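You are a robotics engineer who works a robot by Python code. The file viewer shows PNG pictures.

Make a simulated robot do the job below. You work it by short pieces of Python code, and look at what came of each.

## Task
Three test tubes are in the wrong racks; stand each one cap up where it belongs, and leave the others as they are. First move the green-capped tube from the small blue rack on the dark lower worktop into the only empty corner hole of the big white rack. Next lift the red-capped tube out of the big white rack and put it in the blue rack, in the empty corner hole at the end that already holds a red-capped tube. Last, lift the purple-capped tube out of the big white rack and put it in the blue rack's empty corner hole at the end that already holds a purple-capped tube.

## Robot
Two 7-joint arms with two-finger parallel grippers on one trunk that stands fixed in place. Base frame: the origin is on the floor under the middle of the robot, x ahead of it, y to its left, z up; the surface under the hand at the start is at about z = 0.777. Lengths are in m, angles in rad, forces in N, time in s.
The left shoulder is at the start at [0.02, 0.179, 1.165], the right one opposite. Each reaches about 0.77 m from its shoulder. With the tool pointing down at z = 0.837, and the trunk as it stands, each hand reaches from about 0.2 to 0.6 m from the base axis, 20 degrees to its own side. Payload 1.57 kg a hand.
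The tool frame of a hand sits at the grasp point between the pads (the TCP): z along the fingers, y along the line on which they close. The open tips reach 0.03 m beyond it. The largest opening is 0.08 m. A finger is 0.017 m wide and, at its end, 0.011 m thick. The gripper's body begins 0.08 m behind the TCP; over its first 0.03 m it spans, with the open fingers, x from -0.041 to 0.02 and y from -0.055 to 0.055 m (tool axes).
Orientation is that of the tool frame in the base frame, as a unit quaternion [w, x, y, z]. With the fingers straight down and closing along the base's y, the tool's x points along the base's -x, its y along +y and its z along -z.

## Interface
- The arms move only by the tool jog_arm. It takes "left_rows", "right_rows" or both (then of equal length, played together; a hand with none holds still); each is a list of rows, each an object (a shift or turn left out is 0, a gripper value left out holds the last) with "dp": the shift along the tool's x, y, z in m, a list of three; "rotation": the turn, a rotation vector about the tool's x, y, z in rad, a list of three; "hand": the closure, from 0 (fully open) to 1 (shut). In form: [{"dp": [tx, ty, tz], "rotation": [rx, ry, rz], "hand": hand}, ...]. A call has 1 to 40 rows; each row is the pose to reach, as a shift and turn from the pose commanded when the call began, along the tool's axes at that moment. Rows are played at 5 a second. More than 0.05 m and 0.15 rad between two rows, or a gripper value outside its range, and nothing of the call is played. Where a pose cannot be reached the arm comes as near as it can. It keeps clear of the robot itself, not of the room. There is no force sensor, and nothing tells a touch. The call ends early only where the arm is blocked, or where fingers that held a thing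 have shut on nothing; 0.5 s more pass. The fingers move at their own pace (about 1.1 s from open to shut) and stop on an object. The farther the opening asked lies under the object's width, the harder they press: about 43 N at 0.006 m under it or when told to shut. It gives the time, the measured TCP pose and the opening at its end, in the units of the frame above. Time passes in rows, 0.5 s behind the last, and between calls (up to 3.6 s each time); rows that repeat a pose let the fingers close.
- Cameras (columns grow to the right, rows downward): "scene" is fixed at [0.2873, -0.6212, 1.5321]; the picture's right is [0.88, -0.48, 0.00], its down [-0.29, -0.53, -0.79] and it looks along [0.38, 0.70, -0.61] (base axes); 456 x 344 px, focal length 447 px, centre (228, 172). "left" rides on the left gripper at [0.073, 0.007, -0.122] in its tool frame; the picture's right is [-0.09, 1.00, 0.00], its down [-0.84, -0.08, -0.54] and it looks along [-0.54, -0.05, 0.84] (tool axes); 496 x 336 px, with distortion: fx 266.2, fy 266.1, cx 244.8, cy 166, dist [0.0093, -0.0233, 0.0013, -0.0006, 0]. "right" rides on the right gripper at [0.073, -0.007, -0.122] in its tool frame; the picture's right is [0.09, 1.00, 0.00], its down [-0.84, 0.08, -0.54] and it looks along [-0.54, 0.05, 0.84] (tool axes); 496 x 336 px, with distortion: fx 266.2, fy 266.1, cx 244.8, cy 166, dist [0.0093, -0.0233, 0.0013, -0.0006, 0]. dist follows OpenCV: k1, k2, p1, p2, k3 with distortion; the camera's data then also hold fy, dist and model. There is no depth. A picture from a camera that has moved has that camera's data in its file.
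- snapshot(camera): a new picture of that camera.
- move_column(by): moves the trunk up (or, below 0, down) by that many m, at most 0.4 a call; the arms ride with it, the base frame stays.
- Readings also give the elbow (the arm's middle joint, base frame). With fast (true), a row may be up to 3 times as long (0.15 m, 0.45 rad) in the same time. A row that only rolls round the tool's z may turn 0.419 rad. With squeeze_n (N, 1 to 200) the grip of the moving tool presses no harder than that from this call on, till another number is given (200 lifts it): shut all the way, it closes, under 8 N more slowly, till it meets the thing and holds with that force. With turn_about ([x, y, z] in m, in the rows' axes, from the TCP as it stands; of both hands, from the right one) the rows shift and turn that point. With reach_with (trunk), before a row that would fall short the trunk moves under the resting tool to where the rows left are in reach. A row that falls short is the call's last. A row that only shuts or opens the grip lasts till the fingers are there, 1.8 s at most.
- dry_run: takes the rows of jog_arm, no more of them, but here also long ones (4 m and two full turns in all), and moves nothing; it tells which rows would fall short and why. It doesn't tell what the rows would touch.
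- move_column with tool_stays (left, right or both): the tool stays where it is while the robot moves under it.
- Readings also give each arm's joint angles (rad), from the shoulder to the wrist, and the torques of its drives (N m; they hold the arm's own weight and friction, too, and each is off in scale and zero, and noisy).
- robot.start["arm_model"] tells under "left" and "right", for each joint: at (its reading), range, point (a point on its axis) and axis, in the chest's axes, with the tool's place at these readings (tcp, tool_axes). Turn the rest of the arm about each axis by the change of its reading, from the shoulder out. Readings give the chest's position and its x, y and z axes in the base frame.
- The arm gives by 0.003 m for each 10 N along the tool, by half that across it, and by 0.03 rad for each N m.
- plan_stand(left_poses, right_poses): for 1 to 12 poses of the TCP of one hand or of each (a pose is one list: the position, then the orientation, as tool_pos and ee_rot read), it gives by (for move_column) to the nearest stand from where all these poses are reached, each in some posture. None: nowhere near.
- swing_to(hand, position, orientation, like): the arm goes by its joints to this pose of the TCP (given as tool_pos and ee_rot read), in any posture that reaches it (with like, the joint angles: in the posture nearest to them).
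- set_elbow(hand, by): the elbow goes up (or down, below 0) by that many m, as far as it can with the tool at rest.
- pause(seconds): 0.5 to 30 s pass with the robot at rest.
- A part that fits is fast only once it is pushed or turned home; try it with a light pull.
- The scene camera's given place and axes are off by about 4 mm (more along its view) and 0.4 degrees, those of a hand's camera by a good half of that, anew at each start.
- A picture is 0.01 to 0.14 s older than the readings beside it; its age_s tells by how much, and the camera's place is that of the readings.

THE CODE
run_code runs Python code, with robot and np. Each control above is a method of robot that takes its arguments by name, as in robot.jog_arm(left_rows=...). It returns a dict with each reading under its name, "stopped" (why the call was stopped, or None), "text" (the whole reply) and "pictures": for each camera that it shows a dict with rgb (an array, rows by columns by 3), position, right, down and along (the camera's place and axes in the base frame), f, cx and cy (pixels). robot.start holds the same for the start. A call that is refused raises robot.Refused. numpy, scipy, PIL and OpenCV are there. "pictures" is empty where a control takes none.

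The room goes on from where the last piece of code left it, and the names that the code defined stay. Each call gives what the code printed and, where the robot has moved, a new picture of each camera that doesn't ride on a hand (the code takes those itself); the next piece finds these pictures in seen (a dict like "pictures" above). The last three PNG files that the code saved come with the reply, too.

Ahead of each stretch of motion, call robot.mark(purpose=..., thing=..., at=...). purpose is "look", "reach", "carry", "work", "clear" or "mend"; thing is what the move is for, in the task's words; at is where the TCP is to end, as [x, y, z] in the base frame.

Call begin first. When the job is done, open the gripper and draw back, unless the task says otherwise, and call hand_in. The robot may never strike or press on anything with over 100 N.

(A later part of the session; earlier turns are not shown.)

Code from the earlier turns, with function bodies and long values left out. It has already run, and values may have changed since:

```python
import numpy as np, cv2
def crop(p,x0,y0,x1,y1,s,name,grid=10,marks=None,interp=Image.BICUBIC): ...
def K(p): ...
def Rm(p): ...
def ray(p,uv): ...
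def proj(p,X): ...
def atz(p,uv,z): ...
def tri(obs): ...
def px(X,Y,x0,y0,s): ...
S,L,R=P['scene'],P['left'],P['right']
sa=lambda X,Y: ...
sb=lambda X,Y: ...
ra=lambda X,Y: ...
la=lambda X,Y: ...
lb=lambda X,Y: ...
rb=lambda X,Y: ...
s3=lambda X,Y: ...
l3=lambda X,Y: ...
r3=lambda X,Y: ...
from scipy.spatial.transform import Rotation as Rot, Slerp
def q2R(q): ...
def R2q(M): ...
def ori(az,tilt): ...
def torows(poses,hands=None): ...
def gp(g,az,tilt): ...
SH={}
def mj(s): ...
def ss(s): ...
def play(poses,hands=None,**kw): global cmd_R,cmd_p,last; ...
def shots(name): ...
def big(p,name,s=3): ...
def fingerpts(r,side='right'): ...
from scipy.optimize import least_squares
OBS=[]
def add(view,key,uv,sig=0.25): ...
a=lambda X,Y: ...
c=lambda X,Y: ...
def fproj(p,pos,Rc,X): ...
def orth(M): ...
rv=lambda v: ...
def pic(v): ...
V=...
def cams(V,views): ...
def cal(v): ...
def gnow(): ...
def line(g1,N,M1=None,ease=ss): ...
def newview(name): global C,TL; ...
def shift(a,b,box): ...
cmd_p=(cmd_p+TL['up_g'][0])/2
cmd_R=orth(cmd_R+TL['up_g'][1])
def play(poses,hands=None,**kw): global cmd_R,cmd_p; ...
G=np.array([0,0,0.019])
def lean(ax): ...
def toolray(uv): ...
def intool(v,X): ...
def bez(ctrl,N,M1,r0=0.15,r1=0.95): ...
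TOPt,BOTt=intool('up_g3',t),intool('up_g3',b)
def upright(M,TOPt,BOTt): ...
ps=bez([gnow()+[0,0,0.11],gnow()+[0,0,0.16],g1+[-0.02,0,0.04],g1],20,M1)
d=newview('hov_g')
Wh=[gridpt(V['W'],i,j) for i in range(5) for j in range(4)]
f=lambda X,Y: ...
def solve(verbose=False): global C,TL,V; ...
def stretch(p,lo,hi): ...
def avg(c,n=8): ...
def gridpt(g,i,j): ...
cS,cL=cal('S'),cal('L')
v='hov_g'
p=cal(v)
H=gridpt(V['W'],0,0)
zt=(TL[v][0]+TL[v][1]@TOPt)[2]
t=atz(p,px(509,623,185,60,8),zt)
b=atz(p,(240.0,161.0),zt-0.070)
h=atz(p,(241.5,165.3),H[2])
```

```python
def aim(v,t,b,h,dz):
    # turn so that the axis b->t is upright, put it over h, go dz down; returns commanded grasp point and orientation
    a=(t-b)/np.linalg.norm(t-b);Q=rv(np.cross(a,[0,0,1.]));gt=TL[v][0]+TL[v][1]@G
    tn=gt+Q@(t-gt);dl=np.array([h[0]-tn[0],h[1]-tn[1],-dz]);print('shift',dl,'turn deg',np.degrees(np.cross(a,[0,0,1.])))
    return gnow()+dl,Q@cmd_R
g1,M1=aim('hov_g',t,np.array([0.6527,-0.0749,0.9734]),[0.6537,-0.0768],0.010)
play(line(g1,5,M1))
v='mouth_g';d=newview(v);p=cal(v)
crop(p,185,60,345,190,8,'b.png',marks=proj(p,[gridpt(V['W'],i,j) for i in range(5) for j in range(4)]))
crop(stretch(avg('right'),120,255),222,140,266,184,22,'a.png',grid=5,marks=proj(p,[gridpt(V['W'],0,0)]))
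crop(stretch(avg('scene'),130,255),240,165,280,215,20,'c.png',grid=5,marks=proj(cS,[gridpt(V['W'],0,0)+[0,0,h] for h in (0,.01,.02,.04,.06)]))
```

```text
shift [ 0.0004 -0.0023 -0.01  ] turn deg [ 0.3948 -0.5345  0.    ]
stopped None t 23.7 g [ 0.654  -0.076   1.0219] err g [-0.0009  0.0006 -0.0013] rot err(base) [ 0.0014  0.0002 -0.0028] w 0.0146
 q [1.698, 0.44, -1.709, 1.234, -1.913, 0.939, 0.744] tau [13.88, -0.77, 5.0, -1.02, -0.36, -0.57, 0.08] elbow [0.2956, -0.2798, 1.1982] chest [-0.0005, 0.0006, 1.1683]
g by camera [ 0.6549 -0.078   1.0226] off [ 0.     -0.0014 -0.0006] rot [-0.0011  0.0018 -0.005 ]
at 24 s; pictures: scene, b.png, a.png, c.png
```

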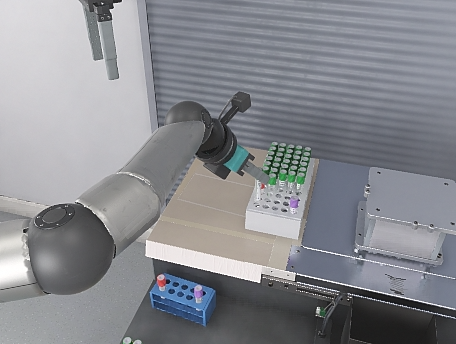

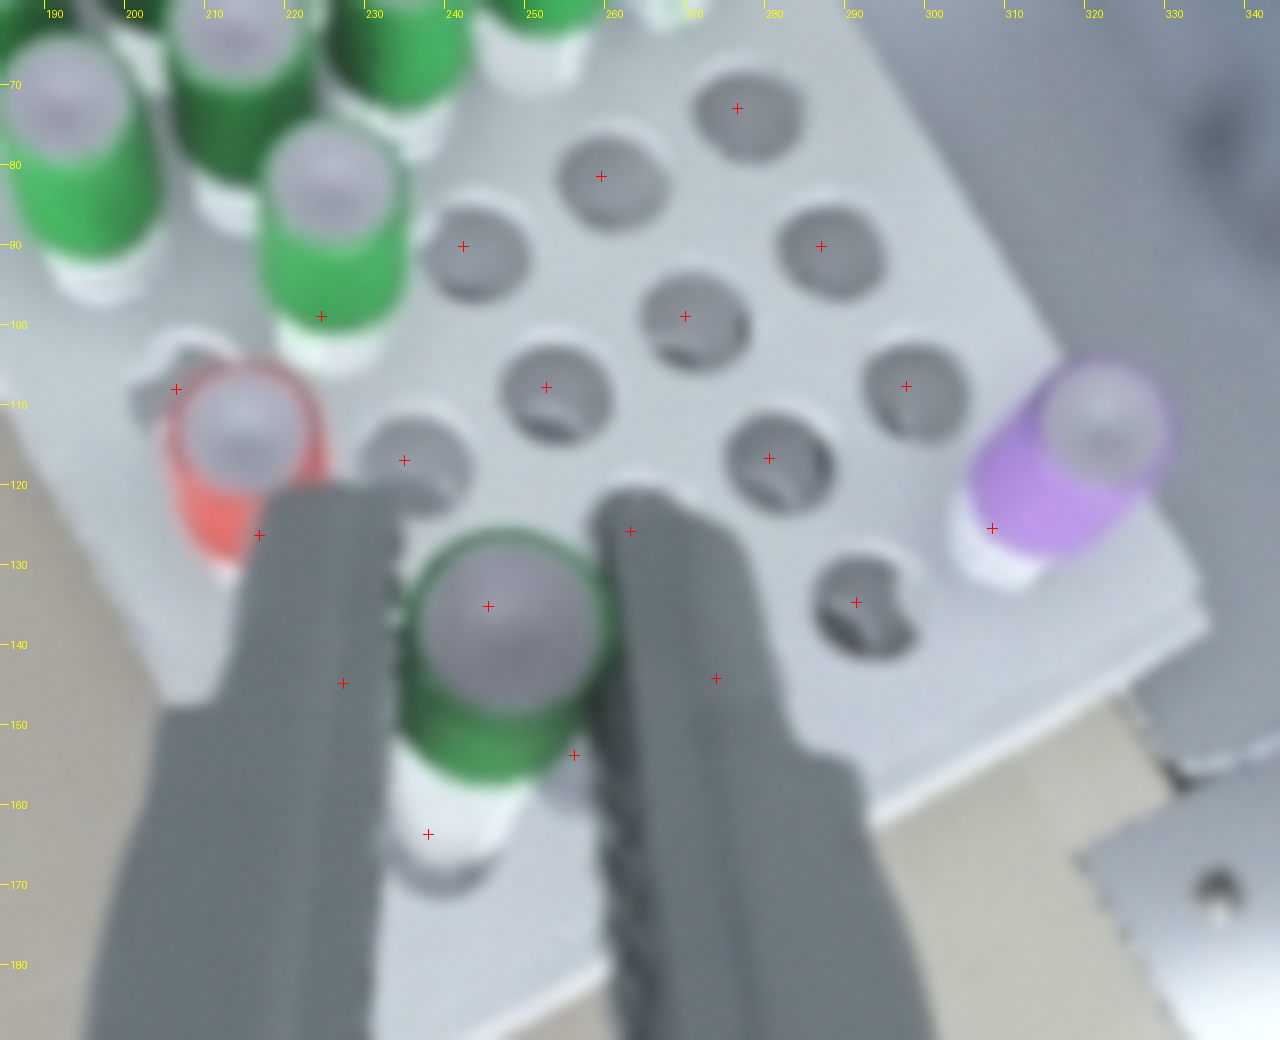

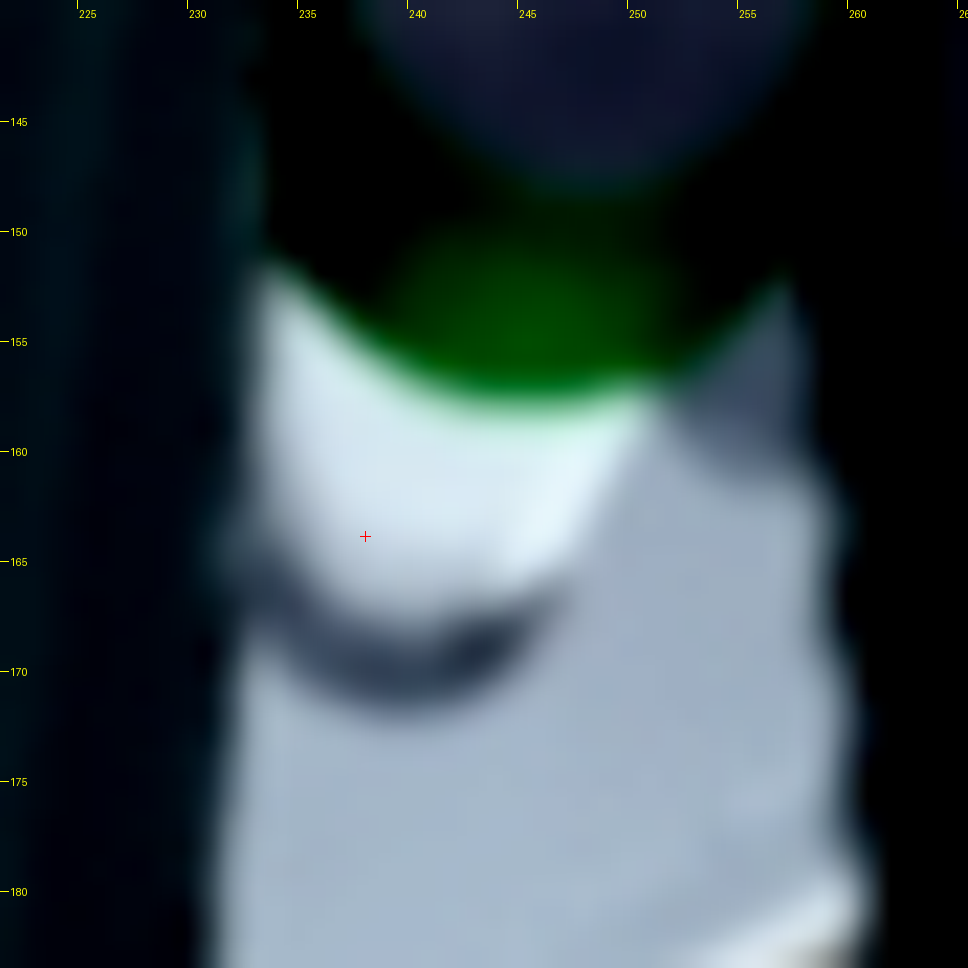

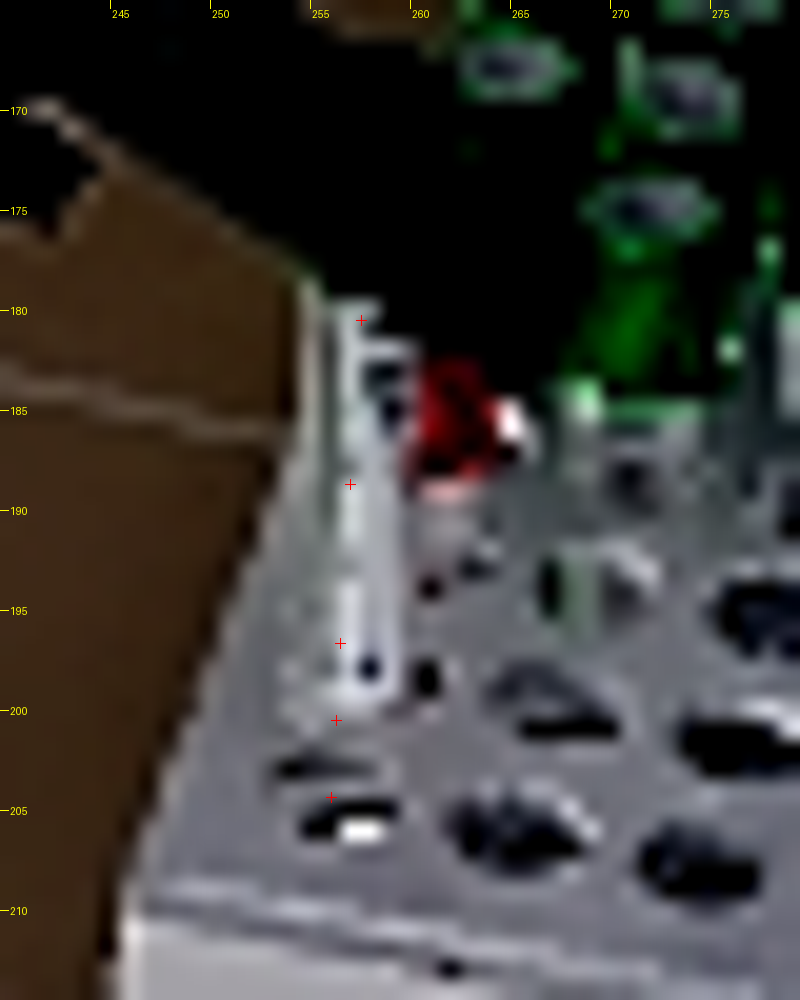

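```python
def descend(dxy,dz,N,k=2):
    g0=gnow();out=[]
    for i in range(1,N+1):
        g=g0+np.r_[np.array(dxy)*min(1,i/k),-dz*ss(i/N)];out.append((g-cmd_R@G,cmd_R))
    return out
play(descend([-0.0005,0.0],0.0475,12,1))
v='in_g';d=newview(v);p=cal(v)
crop(p,170,50,360,200,7,'b.png',marks=proj(p,[gridpt(V['W'],i,j) for i in range(5) for j in range(4)]+[V['p','w_red'],V['p','w_purple']]))
crop(d['scene'],220,140,320,245,10,'c.png',marks=proj(cS,[gridpt(V['W'],0,0)+[0,0,h] for h in (0,.0358)]))
```

```text
stopped None t 26.3 g [ 0.6546 -0.0772  0.9747] err g [ 0.0002 -0.0005 -0.001 ] rot err(base) [ 0.0021  0.0003 -0.0046] w 0.0146
 q [1.628, 0.435, -1.763, 1.237, -1.986, 0.853, 0.812] tau [13.78, -0.74, 4.96, -0.66, -0.33, -0.5, 0.07] elbow [0.2977, -0.2764, 1.1774] chest [-0.0001, 0.001, 1.1678]
g by camera [ 0.6551 -0.0776  0.9744] off [ 0.0007 -0.001  -0.0013] rot [ 0.0003  0.0021 -0.0034]
at 26 s; pictures: scene, b.png, c.png
```

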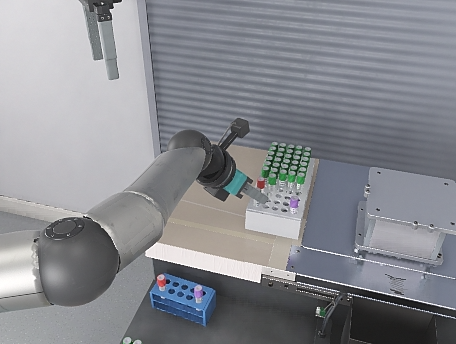

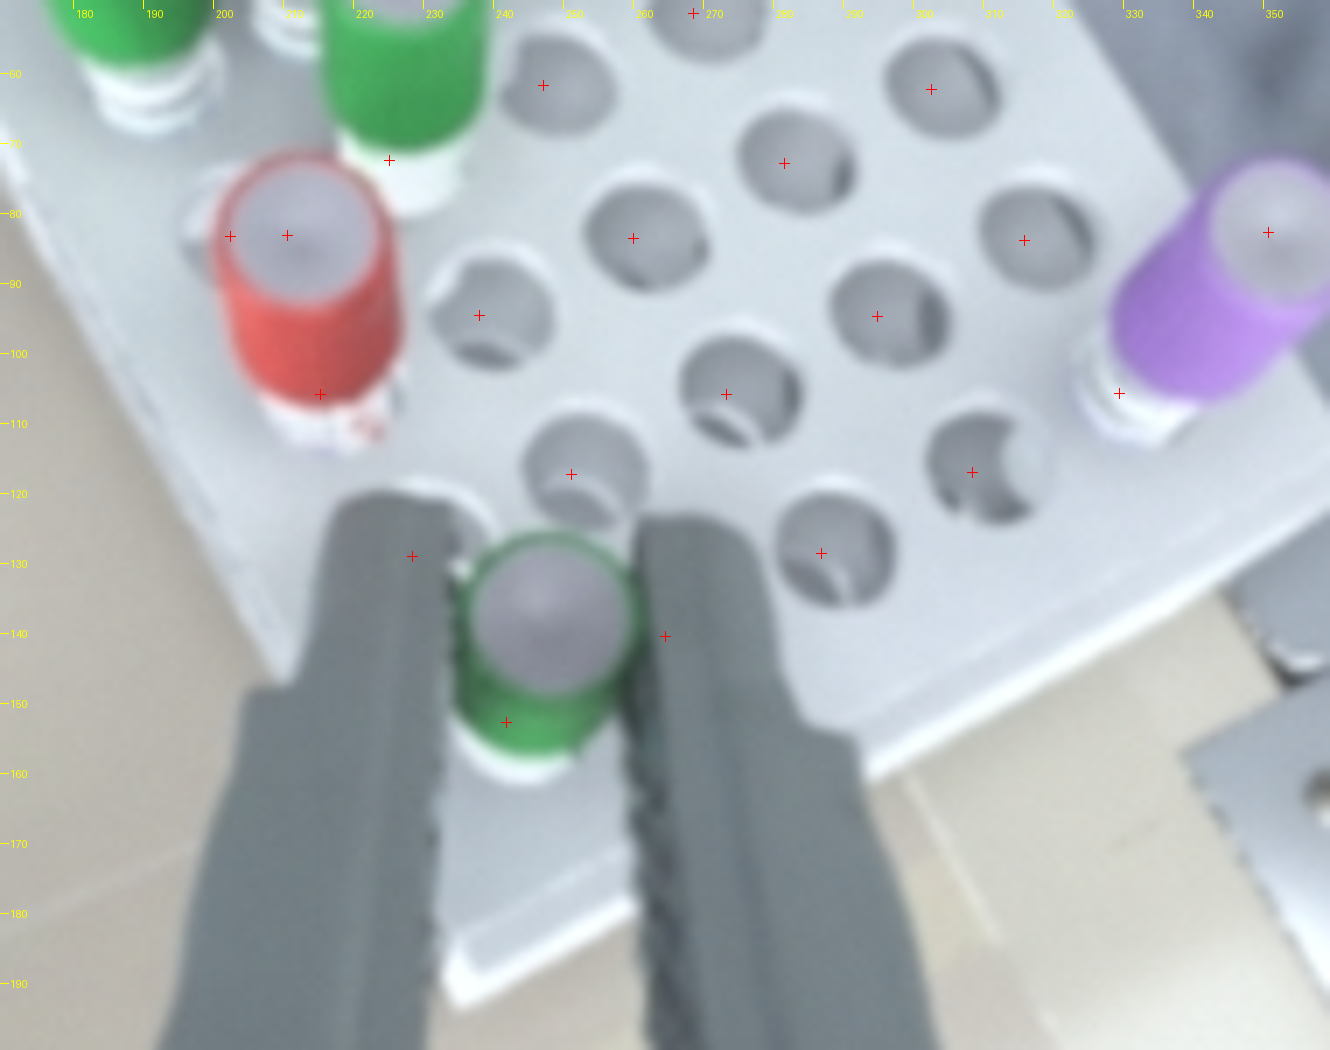

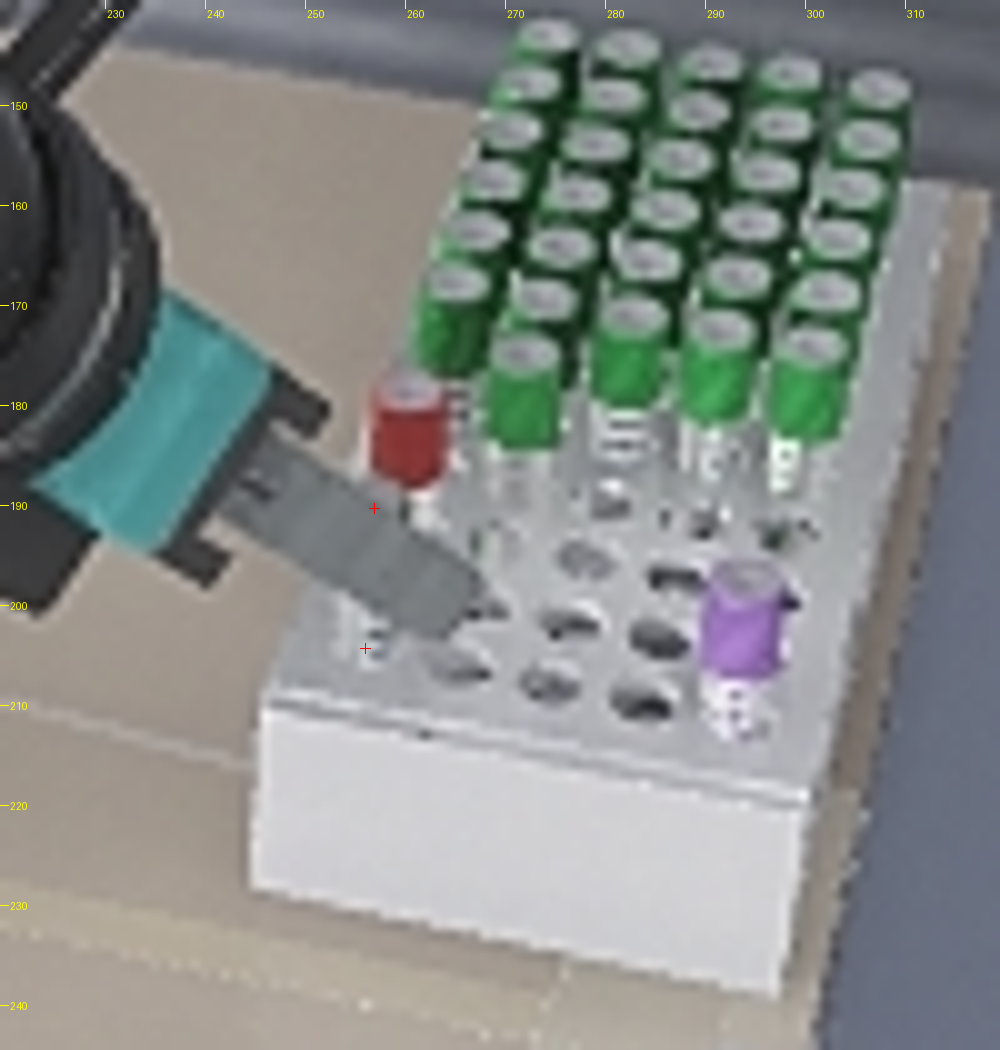

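```python
f=lambda X,Y:px(X,Y,170,50,7)
for k,(X,Y) in {(2,3):(557,84),(4,2):(943,87),(3,2):(797,160),(2,2):(646,236),(1,2):(492,314),(4,1):(1038,238),(3,1):(891,313),(2,1):(741,391),(1,1):(585,472),(2,0):(836,550),(3,0):(987,468)}.items(): add('in_g',('W',)+k,f(X,Y),0.3)
add('in_g','w_red',f(304,234),.3);add('in_g','w_purple',f(1282,232),.4)
f=lambda X,Y:px(X,Y,185,60,8)
for k,(X,Y) in {(4,3):(749,117),(3,3):(613,184),(2,3):(476,255),(4,2):(831,253),(3,2):(696,322),(2,2):(557,395),(1,2):(417,467),(4,1):(915,393),(3,1):(780,464),(3,0):(867,608)}.items(): add('mouth_g',('W',)+k,f(X,Y),0.3)
for k,(X,Y) in {'w_g(0,4)':(68,98),'w_g(1,3)':(333,183),'w_red':(245,427),'w_purple':(1105,425)}.items(): add('mouth_g',k,f(X,Y),0.3)
solve();cS,cL=cal('S'),cal('L')
for k in ('w_red','w_purple','w_g(1,3)'): print(k,V['p',k])
print([gridpt(V['W'],*k) for k in ((0,0),(0,2),(4,0))])
v='in_g';print('off',TL[v][0]+TL[v][1]@G-gnow(),Rot.from_matrix(TL[v][1]@cmd_R.T).as_rotvec(),'top',TL[v][0]+TL[v][1]@TOPt)
def fcloud(w):
    out=[]
    for z in np.arange(-0.05,0.0301,0.001):
        th=0.011 if z>0.010 else 0.016
        for y in np.linspace(0,th,9):
            for x in ((-0.0085,0.0085) if (z<0.0295 and y>0) else np.linspace(-.0085,.0085,12)):
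                out+=[(x,w/2+y,z),(x,-w/2-y,z)]
    return np.array(out)
def capdist(pose,w,top):
    X=pose[0]+fcloud(w)@pose[1].T-top;dr=np.hypot(X[:,0],X[:,1])-0.008;dz=X[:,2]
    return np.where((dr<0)&(dz<0),np.maximum(dr,dz),np.hypot(np.maximum(dr,0),np.maximum(dz,0))).min()
off=TL[v][0]+TL[v][1]@G-gnow()
G=np.array([0,0,0.0215])
top=V['p','w_red'];H=gridpt(V['W'],0,2);ax=(top-H)/np.linalg.norm(top-H);print(ax)
M1=ori(20,37);g1=top-0.013*ax-off
ps=bez([gnow()+[-0.003,-0.001,0.045],(gnow()+g1)/2+[-0.01,-0.003,0.05],g1+[-0.008,-0.003,0.05],g1],14,M1)
caps=[gridpt(V['W'],0,0)+[0,0,.036],top,V['p','w_g(1,3)'],V['p','w_g(0,4)']]
for q in ps: print(q[0]+q[1]@G,[round(1000*capdist((q[0]+off,q[1]),0.027,c),1) for c in caps])
up=(ps[-1][0]+[0,0,0.075],M1)
print(robot.dry_run(right_rows=torows(ps+[up]))['text'])
```

```text
rms 0.6064719070502608
cS [-0.0015  0.0037 -0.0041 -0.0014 -0.0077  0.0038] +- [0.0018 0.0017 0.0012 0.0021 0.0021 0.0018]
cL [-0.0005  0.0003  0.0025  0.0027 -0.0025 -0.0029] +- [0.0011 0.0013 0.0009 0.0023 0.002  0.0016]
cR [-0.0018 -0.0009 -0.0008  0.0016 -0.0031 -0.0018] +- [0.0004 0.0004 0.0006 0.0013 0.0014 0.0016]
mount [ 0.     -0.     -0.     -0.0004  0.0012 -0.0001] +- [0.0003 0.0003 0.0003 0.0006 0.0006 0.0006]
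B [ 0.4449 -0.0772  0.8171  0.6988  0.0191] +- [0.0003 0.0003 0.0008 0.0033 0.0001]
W [ 0.6538 -0.077   0.9478  0.786   0.0183  0.0191] +- [0.0004 0.0003 0.0007 0.0023 0.0001 0.0001]
('n', 'pre_g') [-0.0003  0.0003  0.0003 -0.0002  0.0004 -0.0004] +- [0.0003 0.0003 0.0003 0.0008 0.0008 0.0008]
('n', 'start') [ 0.      0.0003 -0.0001  0.0005 -0.0001  0.0004] +- [0.0004 0.0004 0.0003 0.0009 0.0008 0.0008]
('n', 'at_g') [ 0.0005 -0.0001  0.0001  0.0003 -0.0004 -0.0003] +- [0.0003 0.0003 0.0004 0.0008 0.0009 0.0009]
('n', 'grip_g') [ 0.0005 -0.0002 -0.     -0.0007 -0.0004  0.0006] +- [0.0003 0.0003 0.0003 0.0009 0.0009 0.0009]
('n', 'up_g') [-0.0001 -0.001  -0.0005  0.0008 -0.0008 -0.0004] +- [0.0003 0.0003 0.0004 0.0009 0.0009 0.0009]
('n', 'hov_g') [ 0.0003  0.0003  0.0002  0.0002 -0.0002 -0.0003] +- [0.0003 0.0003 0.0003 0.0008 0.0008 0.0008]
('n', 'mouth_g') [ 0.      0.0006  0.0001 -0.0011  0.0006  0.0008] +- [0.0003 0.0003 0.0004 0.0009 0.0009 0.0009]
('n', 'in_g') [-0.0006  0.0006 -0.0001 -0.0001  0.0006 -0.0005] +- [0.0003 0.0003 0.0003 0.0009 0.0009 0.0009]
  out ('pre_g', ('B', 2, 0)) [-0.0988  0.6548]
w_red [ 0.6802 -0.0487  0.9828]
w_purple [ 0.705  -0.1276  0.9835]
w_g(1,3) [ 0.7063 -0.0496  0.9836]
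[array([ 0.6538, -0.077 ,  0.9478]), array([ 0.6808, -0.05  ,  0.9478]), array([ 0.7056, -0.1287,  0.9478])]
off [-0.     -0.     -0.0014] [ 0.0015  0.0018 -0.0037] top [ 0.6547 -0.0771  0.9845]
[-0.019   0.0362  0.9992]
[ 0.6559 -0.0763  0.9753] [np.float64(5.2), np.float64(9.5), np.float64(34.9), np.float64(44.2)]
[ 0.6557 -0.0764  0.9794] [np.float64(5.2), np.float64(9.7), np.float64(35.1), np.float64(44.4)]
[ 0.6554 -0.0762  0.9856] [np.float64(5.1), np.float64(10.0), np.float64(35.4), np.float64(44.6)]
[ 0.6553 -0.0756  0.9936] [np.float64(4.5), np.float64(13.3), np.float64(36.3), np.float64(45.2)]
[ 0.6558 -0.074   1.0028] [np.float64(6.5), np.float64(19.5), np.float64(38.7), np.float64(46.9)]
[ 0.6579 -0.07    1.0119] [np.float64(14.8), np.float64(24.6), np.float64(41.4), np.float64(48.1)]
[ 0.6638 -0.0624  1.0145] [np.float64(18.0), np.float64(22.3), np.float64(39.0), np.float64(43.4)]
[ 0.6696 -0.0566  1.008 ] [np.float64(16.0), np.float64(14.4), np.float64(28.9), np.float64(34.1)]
[ 0.6736 -0.0532  0.9992] [np.float64(14.5), np.float64(7.0), np.float64(18.5), np.float64(25.3)]
[ 0.6764 -0.0513  0.9905] [np.float64(12.0), np.float64(4.3), np.float64(10.5), np.float64(19.1)]
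[ 0.6783 -0.0502  0.9828] [np.float64(9.2), np.float64(4.8), np.float64(7.4), np.float64(16.6)]
[ 0.6795 -0.0495  0.9767] [np.float64(6.7), np.float64(4.9), np.float64(6.0), np.float64(15.3)]
[ 0.6802 -0.0492  0.9726] [np.float64(4.9), np.float64(5.0), np.float64(5.3), np.float64(14.5)]
[ 0.6804 -0.0492  0.9712] [np.float64(4.3), np.float64(5.0), np.float64(5.0), np.float64(14.2)]
every row is in reach
at 26 s; pictures: scene
```

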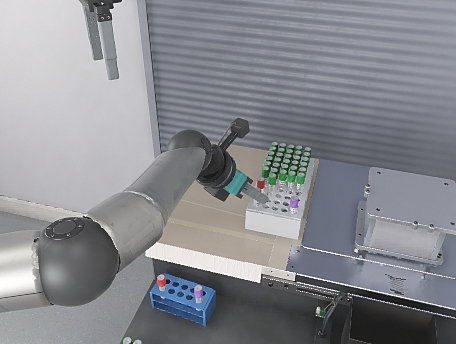

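```python
robot.mark(purpose='clear',thing='green-capped tube',at=cmd_p.tolist())
play([(cmd_p,cmd_R)],[0.66])
d=newview('rel_g');crop(cal('rel_g'),170,50,360,200,7,'a.png')
g1=np.array([0.6806,-0.0496,0.9702])-off
robot.mark(purpose='reach',thing='red-capped tube in the white rack',at=(g1-M1@G).tolist())
ps=bez([gnow()+[-0.003,-0.001,0.045],(gnow()+g1)/2+[-0.01,-0.003,0.048],g1+[-0.007,-0.0025,0.05],g1],15,M1)
if last['right_gripper_width']>0.025:
    play(ps)
    v='at_r';d=newview(v);p=cal(v)
    crop(p,170,70,360,220,7,'b.png',marks=proj(p,[gridpt(V['W'],i,j) for i in range(5) for j in range(4)]+[V['p','w_red'],V['p','w_purple'],V['p','w_g(1,3)']]))
    crop(d['scene'],220,140,320,245,10,'c.png',marks=proj(cS,[gridpt(V['W'],0,0)+[0,0,h] for h in (0,.0358)]))
```

```text
stopped None t 26.9 g [ 0.6562 -0.0767  0.9727] err g [ 0.0002 -0.0004 -0.0011] rot err(base) [ 0.0014  0.0002 -0.0028] w 0.0273
 q [1.628, 0.435, -1.763, 1.237, -1.986, 0.853, 0.812] tau [13.99, -0.44, 5.17, -0.77, -0.25, -0.43, 0.01] elbow [0.2977, -0.2764, 1.1774] chest [-0.0001, 0.001, 1.1678]
g by camera [ 0.6566 -0.0769  0.9724] off [ 0.0006 -0.0006 -0.0014] rot [ 0.0008  0.0019 -0.003 ]
stopped None t 30.4 g [ 0.6795 -0.0507  0.9713] err g [-0.0011 -0.0011 -0.0004] rot err(base) [-0.0005 -0.003  -0.004 ] w 0.0273
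 q [1.58, 0.253, -1.655, 0.846, -1.698, 0.888, 0.318] tau [14.43, -0.7, 4.08, -0.64, -0.04, -0.58, -0.03] elbow [0.3072, -0.2251, 1.1695] chest [-0.0001, 0.001, 1.1678]
g by camera [ 0.6789 -0.0511  0.9712] off [-0.0017 -0.0015 -0.0004] rot [ 0.0012 -0.0045 -0.0024]
at 30 s; pictures: scene, a.png, b.png, c.png
```

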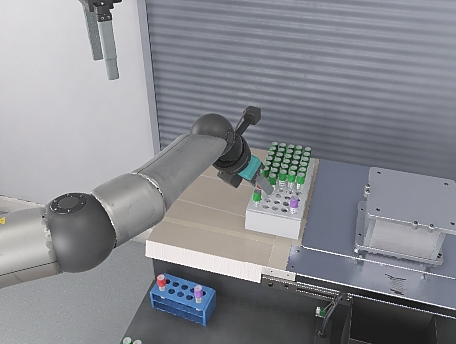

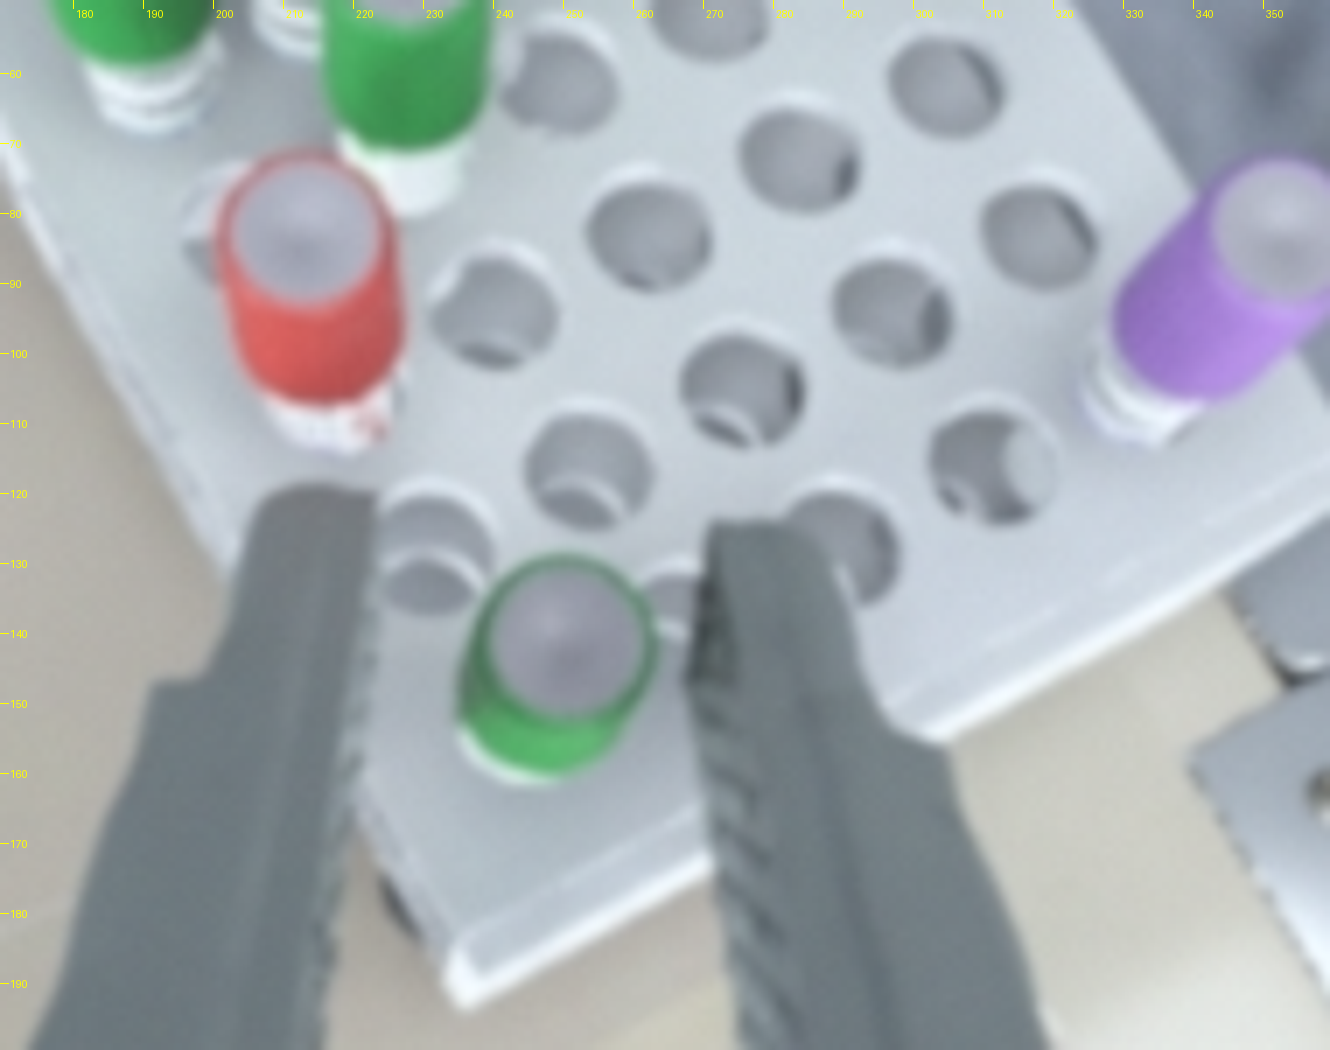

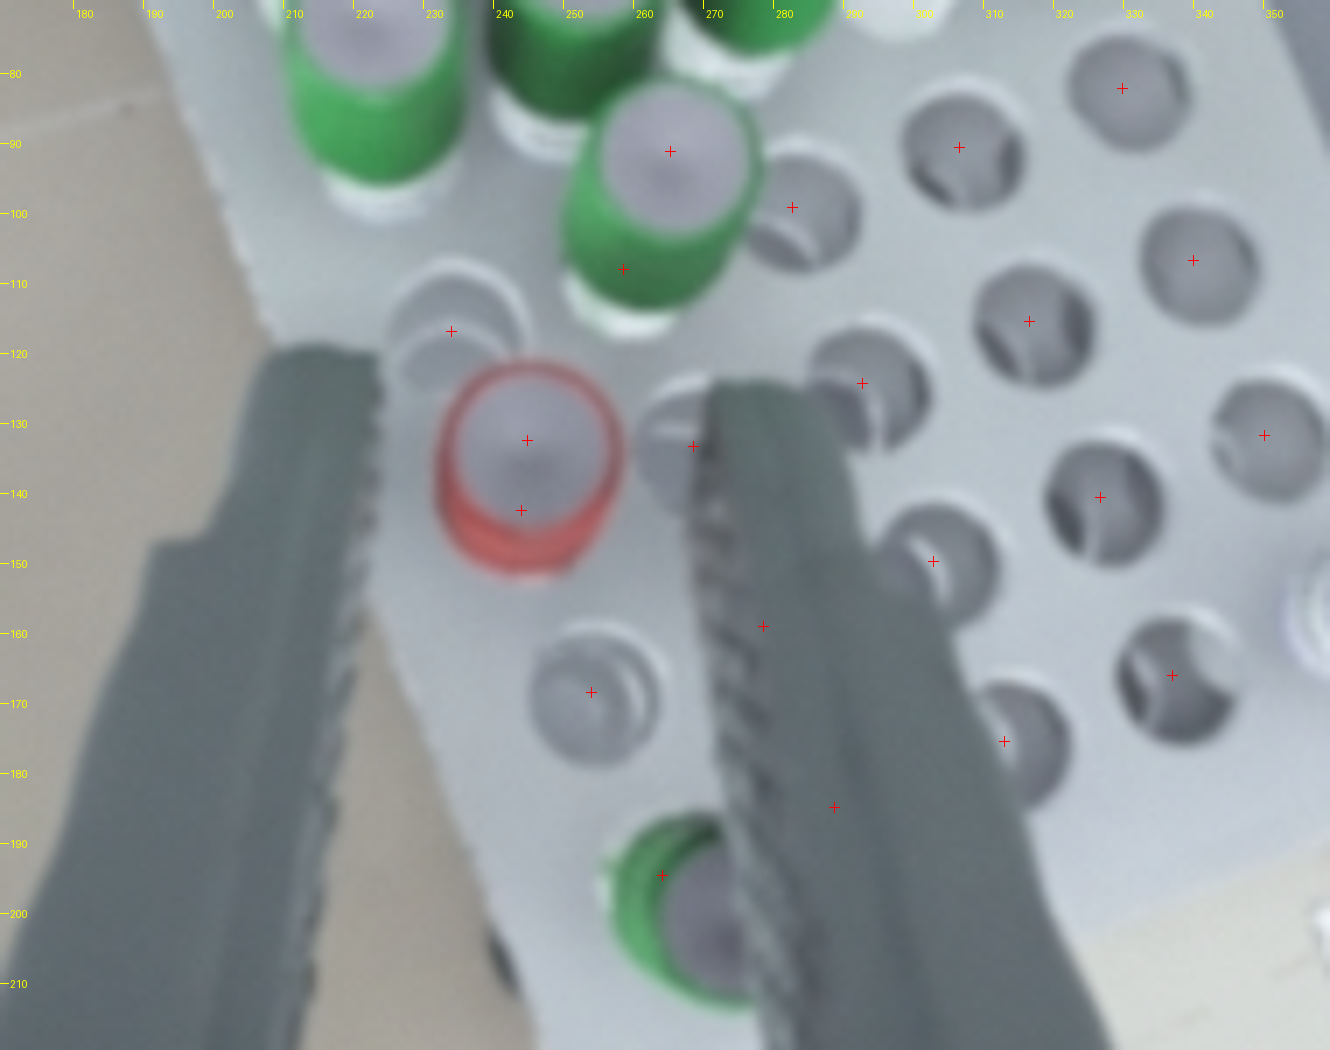

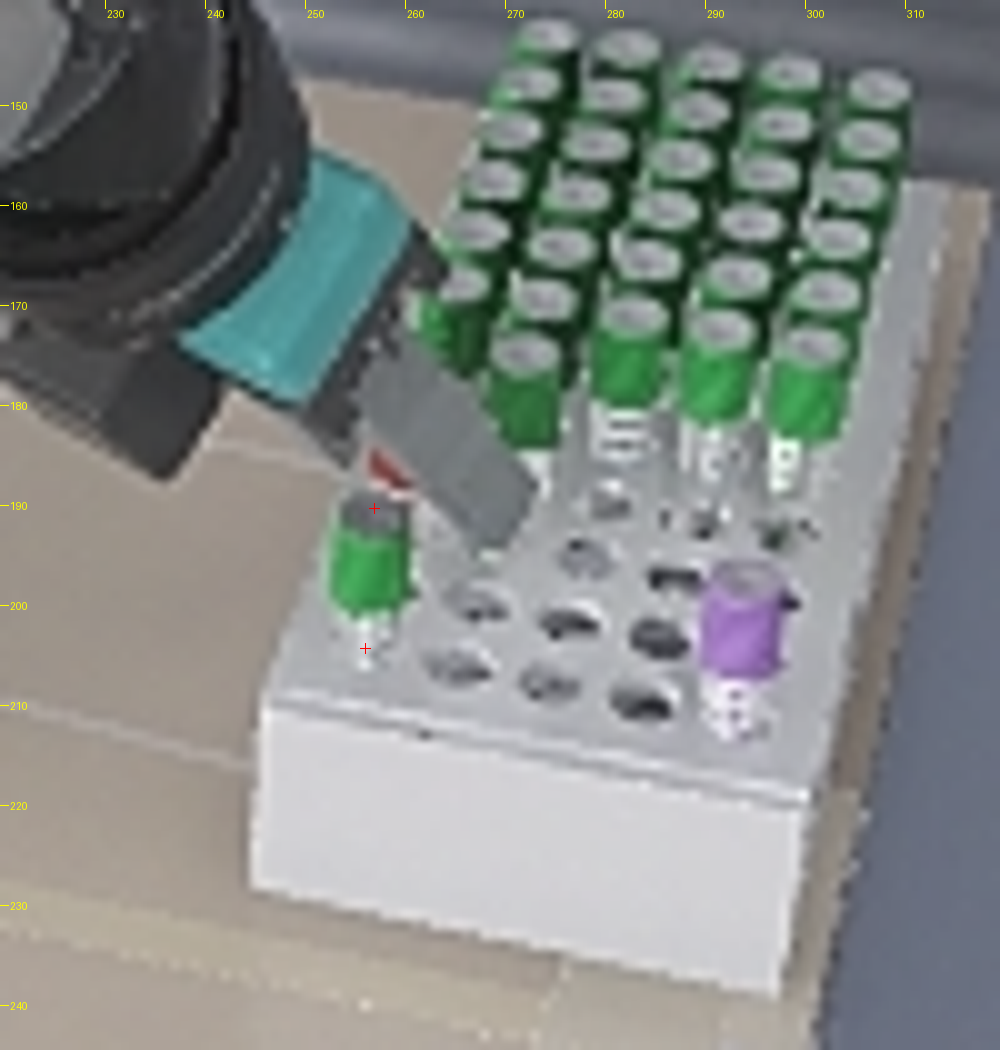

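```python
ps=line(gnow()+[0.0007,0.0005,-0.0012],2);ps+=[ps[-1]]
r=play(ps,[0.70,0.74,1.0],squeeze_n=30)
v='grip_r';d=newview(v);p=cal(v)
crop(p,170,70,360,220,7,'a.png',marks=proj(p,[gridpt(V['W'],i,j) for i in range(5) for j in range(4)]))
if 0.011<r['right_gripper_width']<0.019:
    robot.mark(purpose='carry',thing='red-capped tube',at=gp(gridpt(V['B'],0,1)+[0,0,0.028],44,37)[0].tolist())
    play(line(gnow()+[0,0,0.033],8))
    v='up_r';d=newview(v);p=cal(v)
    crop(p,170,70,360,220,7,'b.png',marks=proj(p,[gridpt(V['W'],i,j) for i in range(5) for j in range(4)]))
    crop(d['scene'],220,140,320,245,10,'c.png')
    print(shift(SH['grip_r']['right'],d['right'],(237,126,257,150)))
```

```text
stopped None t 31.7 g [ 0.6793 -0.0516  0.9684] err g [-0.002  -0.0025 -0.002 ] rot err(base) [ 0.0034 -0.0068 -0.0008] w 0.0146
 q [1.576, 0.251, -1.655, 0.843, -1.7, 0.883, 0.316] tau [13.97, 0.28, 3.31, -0.24, -0.01, -0.32, 0.0] elbow [0.3081, -0.2232, 1.1694] chest [-0.0002, 0.001, 1.1678]
g by camera [ 0.6787 -0.0508  0.9697] off [-0.0026 -0.0018 -0.0008] rot [ 0.0024 -0.0054 -0.0015]
stopped None t 33.7 g [ 0.6808 -0.0496  1.0034] err g [-0.0005 -0.0005 -0.0001] rot err(base) [ 0.0007 -0.0027 -0.0015] w 0.0146
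 q [1.63, 0.239, -1.63, 0.819, -1.669, 0.948, 0.284] tau [15.11, -0.89, 4.0, -0.55, -0.09, -0.67, 0.06] elbow [0.3071, -0.2202, 1.183] chest [-0.0002, 0.001, 1.1678]
g by camera [ 0.6799 -0.05    1.0034] off [-0.0014 -0.0009 -0.0001] rot [ 0.0013 -0.003  -0.003 ]
(0.981, array([ 0.174, -0.563]))
at 34 s; pictures: scene, a.png, b.png, c.png
```

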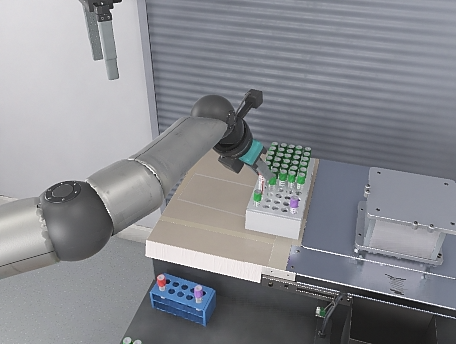

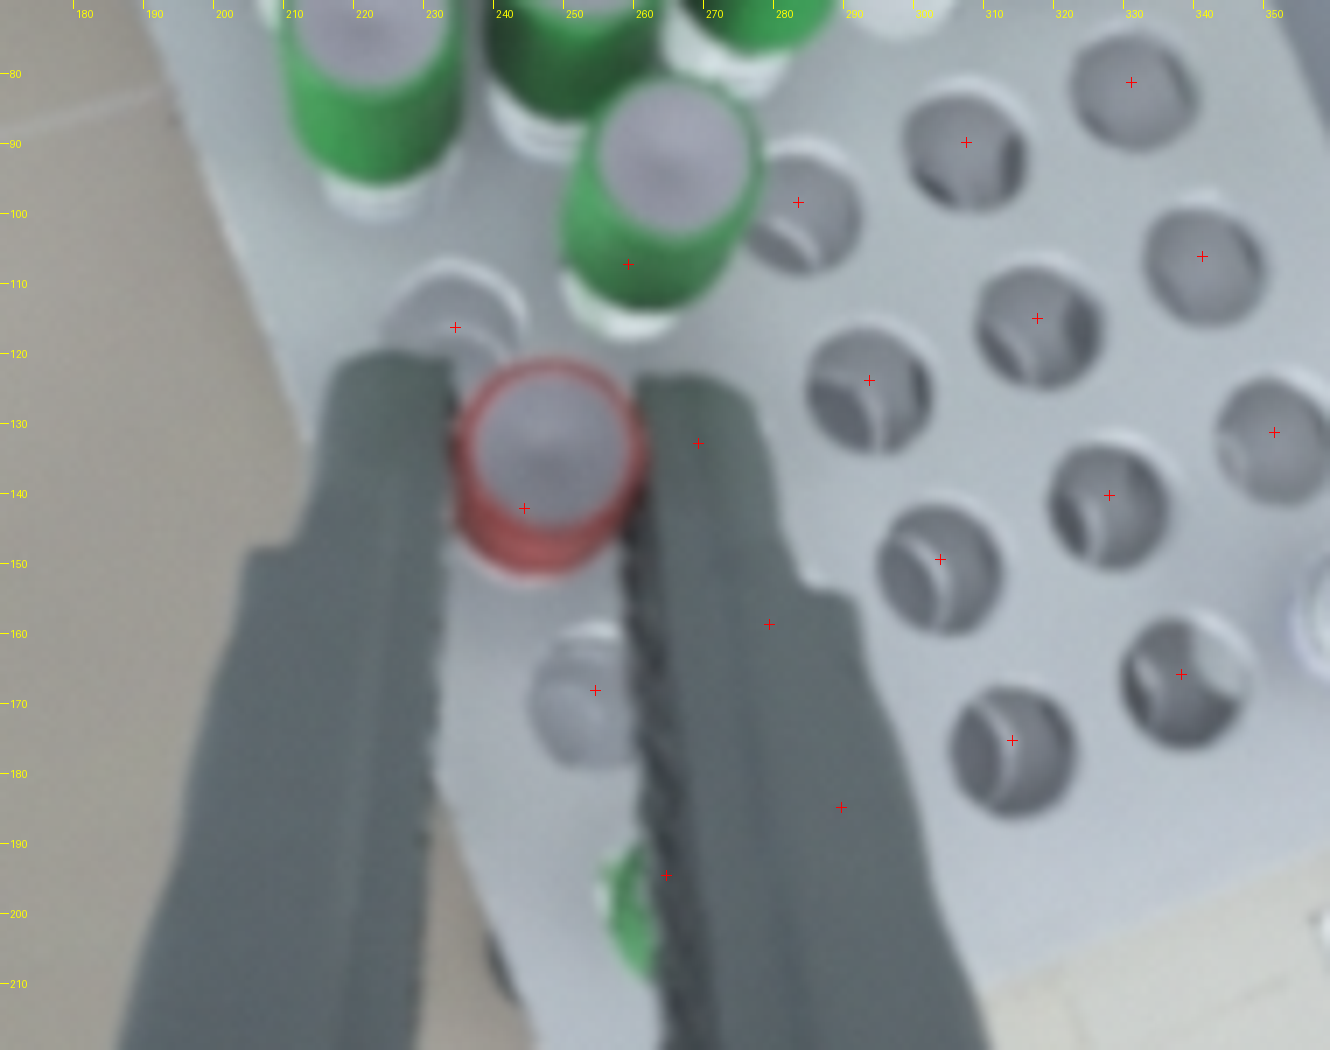

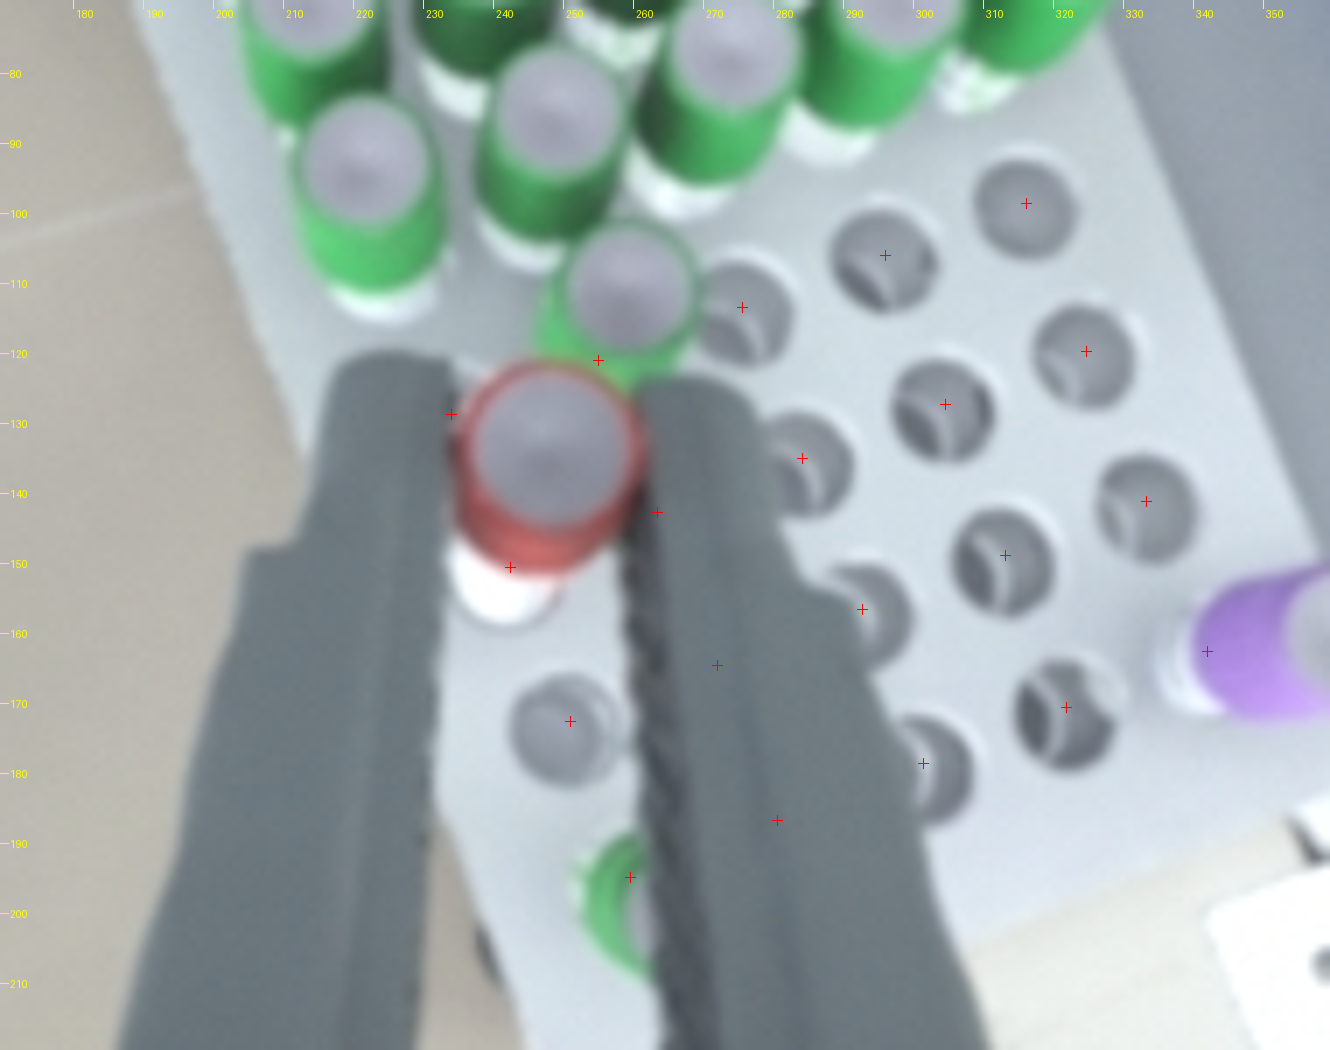

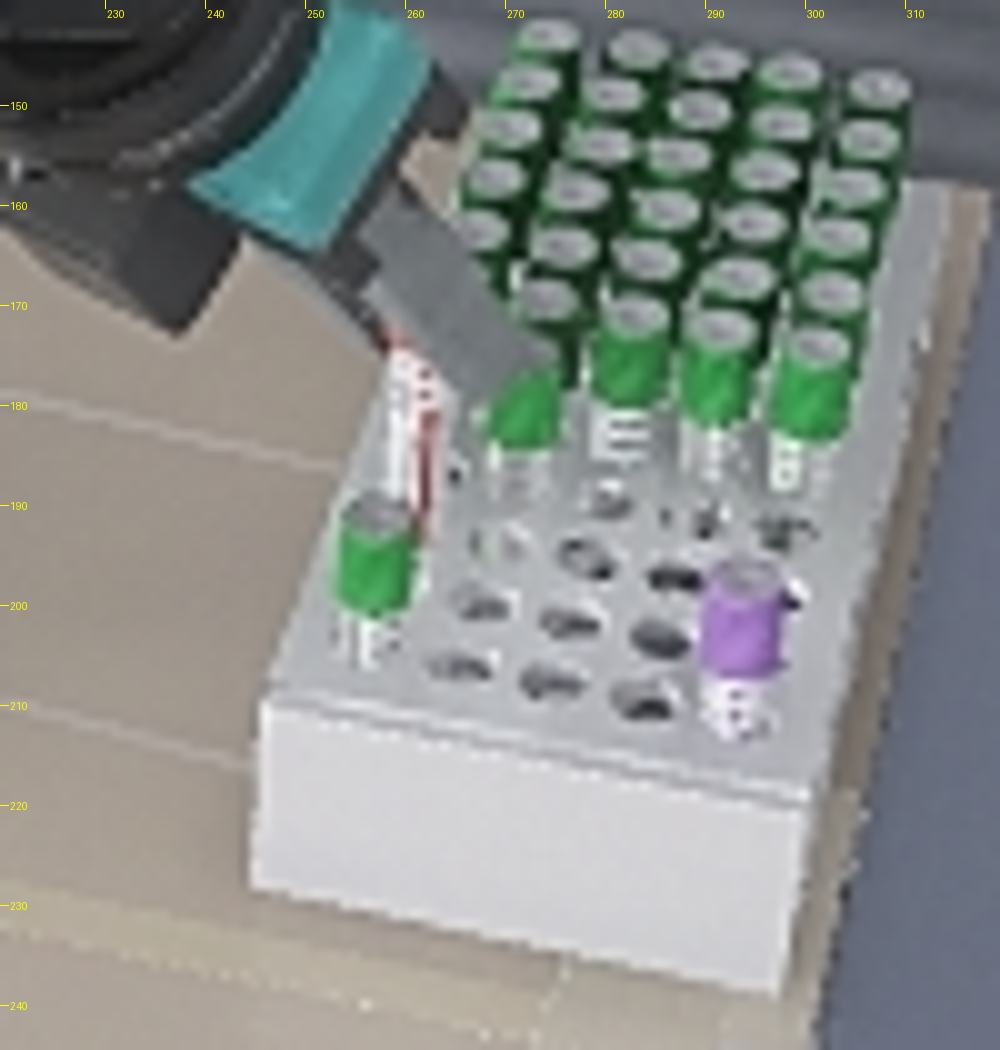

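```python
f=lambda X,Y:px(X,Y,170,70,7)
def locate(v,obs):
    # refine this shot's pose from known points
    global C,TL
    r=SH[v]['r']
    def res(n):
        W=dict(V);W['n',v]=n;Cc,T_=cams(W,[v])
        return np.concatenate([(fproj(pic(v),*Cc[v],X)-uv)/0.35 for X,uv in obs]+[n/np.r_[[.0005]*3,[.001]*3],(T_[v][0]-r['right_tool_pos'])/.0005,Rot.from_matrix(T_[v][1].T@q2R(r['right_ee_rot'])).as_rotvec()/.0015])
    s=least_squares(res,np.zeros(6),x_scale=1e-3);V['n',v]=s.x;C,TL=cams(V,['S','L']+[v for v in SH if ('n',v) in V]);print(v,'n',s.x,'rms',np.sqrt(np.mean(s.fun**2)))
locate('grip_r',[(gridpt(V['W'],*k),f(*u)) for k,u in {(4,3):(1134,91),(3,3):(965,153),(4,2):(1205,266),(3,2):(1039,328),(2,2):(869,390),(3,1):(1109,507),(2,1):(940,570),(2,0):(1013,752),(0,1):(595,702)}.items()])
locate('up_r',[])
TOPt=intool('grip_r',atz(cal('grip_r'),f(551,450),0.9833))
MIDt=intool('up_r',atz(cal('up_r'),f(503,571),0.9478))
a=(TOPt-MIDt)/np.linalg.norm(TOPt-MIDt);BOTt=TOPt-0.077*a;print(TOPt,MIDt,a,np.degrees(np.arctan2(a[0],-a[2])))
print('grip hole',intool('grip_r',gridpt(V['W'],0,2)),TOPt-0.0355*a)
d=SH['up_r'];crop(d['scene'],140,260,230,335,12,'a.png',marks=proj(cS,[gridpt(V['B'],i,j) for i in range(5) for j in range(2)]));crop(d['left'],100,20,190,110,12,'b.png',marks=proj(cL,[gridpt(V['B'],i,j) for i in range(5) for j in range(2)]))
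crop(d['left'],130,160,230,265,10,'c.png',marks=proj(cL,[TL['up_r'][0]+TL['up_r'][1]@X for X in (TOPt,MIDt)]))
print('left drift',shift(L,d['left'],(160,40,200,65)))
```

```text
grip_r n [ 0.0009  0.0002 -0.0006 -0.001   0.0001  0.0004] rms 0.7332715353946684
up_r n [ 0.0004  0.0002 -0.     -0.0001 -0.0001  0.0005] rms 0.47182658959578205
[ 0.0093 -0.      0.0108] [-0.0333 -0.0006  0.066 ] [ 0.611   0.0075 -0.7916] 37.663373409962375
grip hole [-0.012  -0.0002  0.0392] [-0.0124 -0.0003  0.0389]
left drift (0.996, array([-0.0132, -0.0035]))
at 34 s; pictures: a.png, b.png, c.png
```

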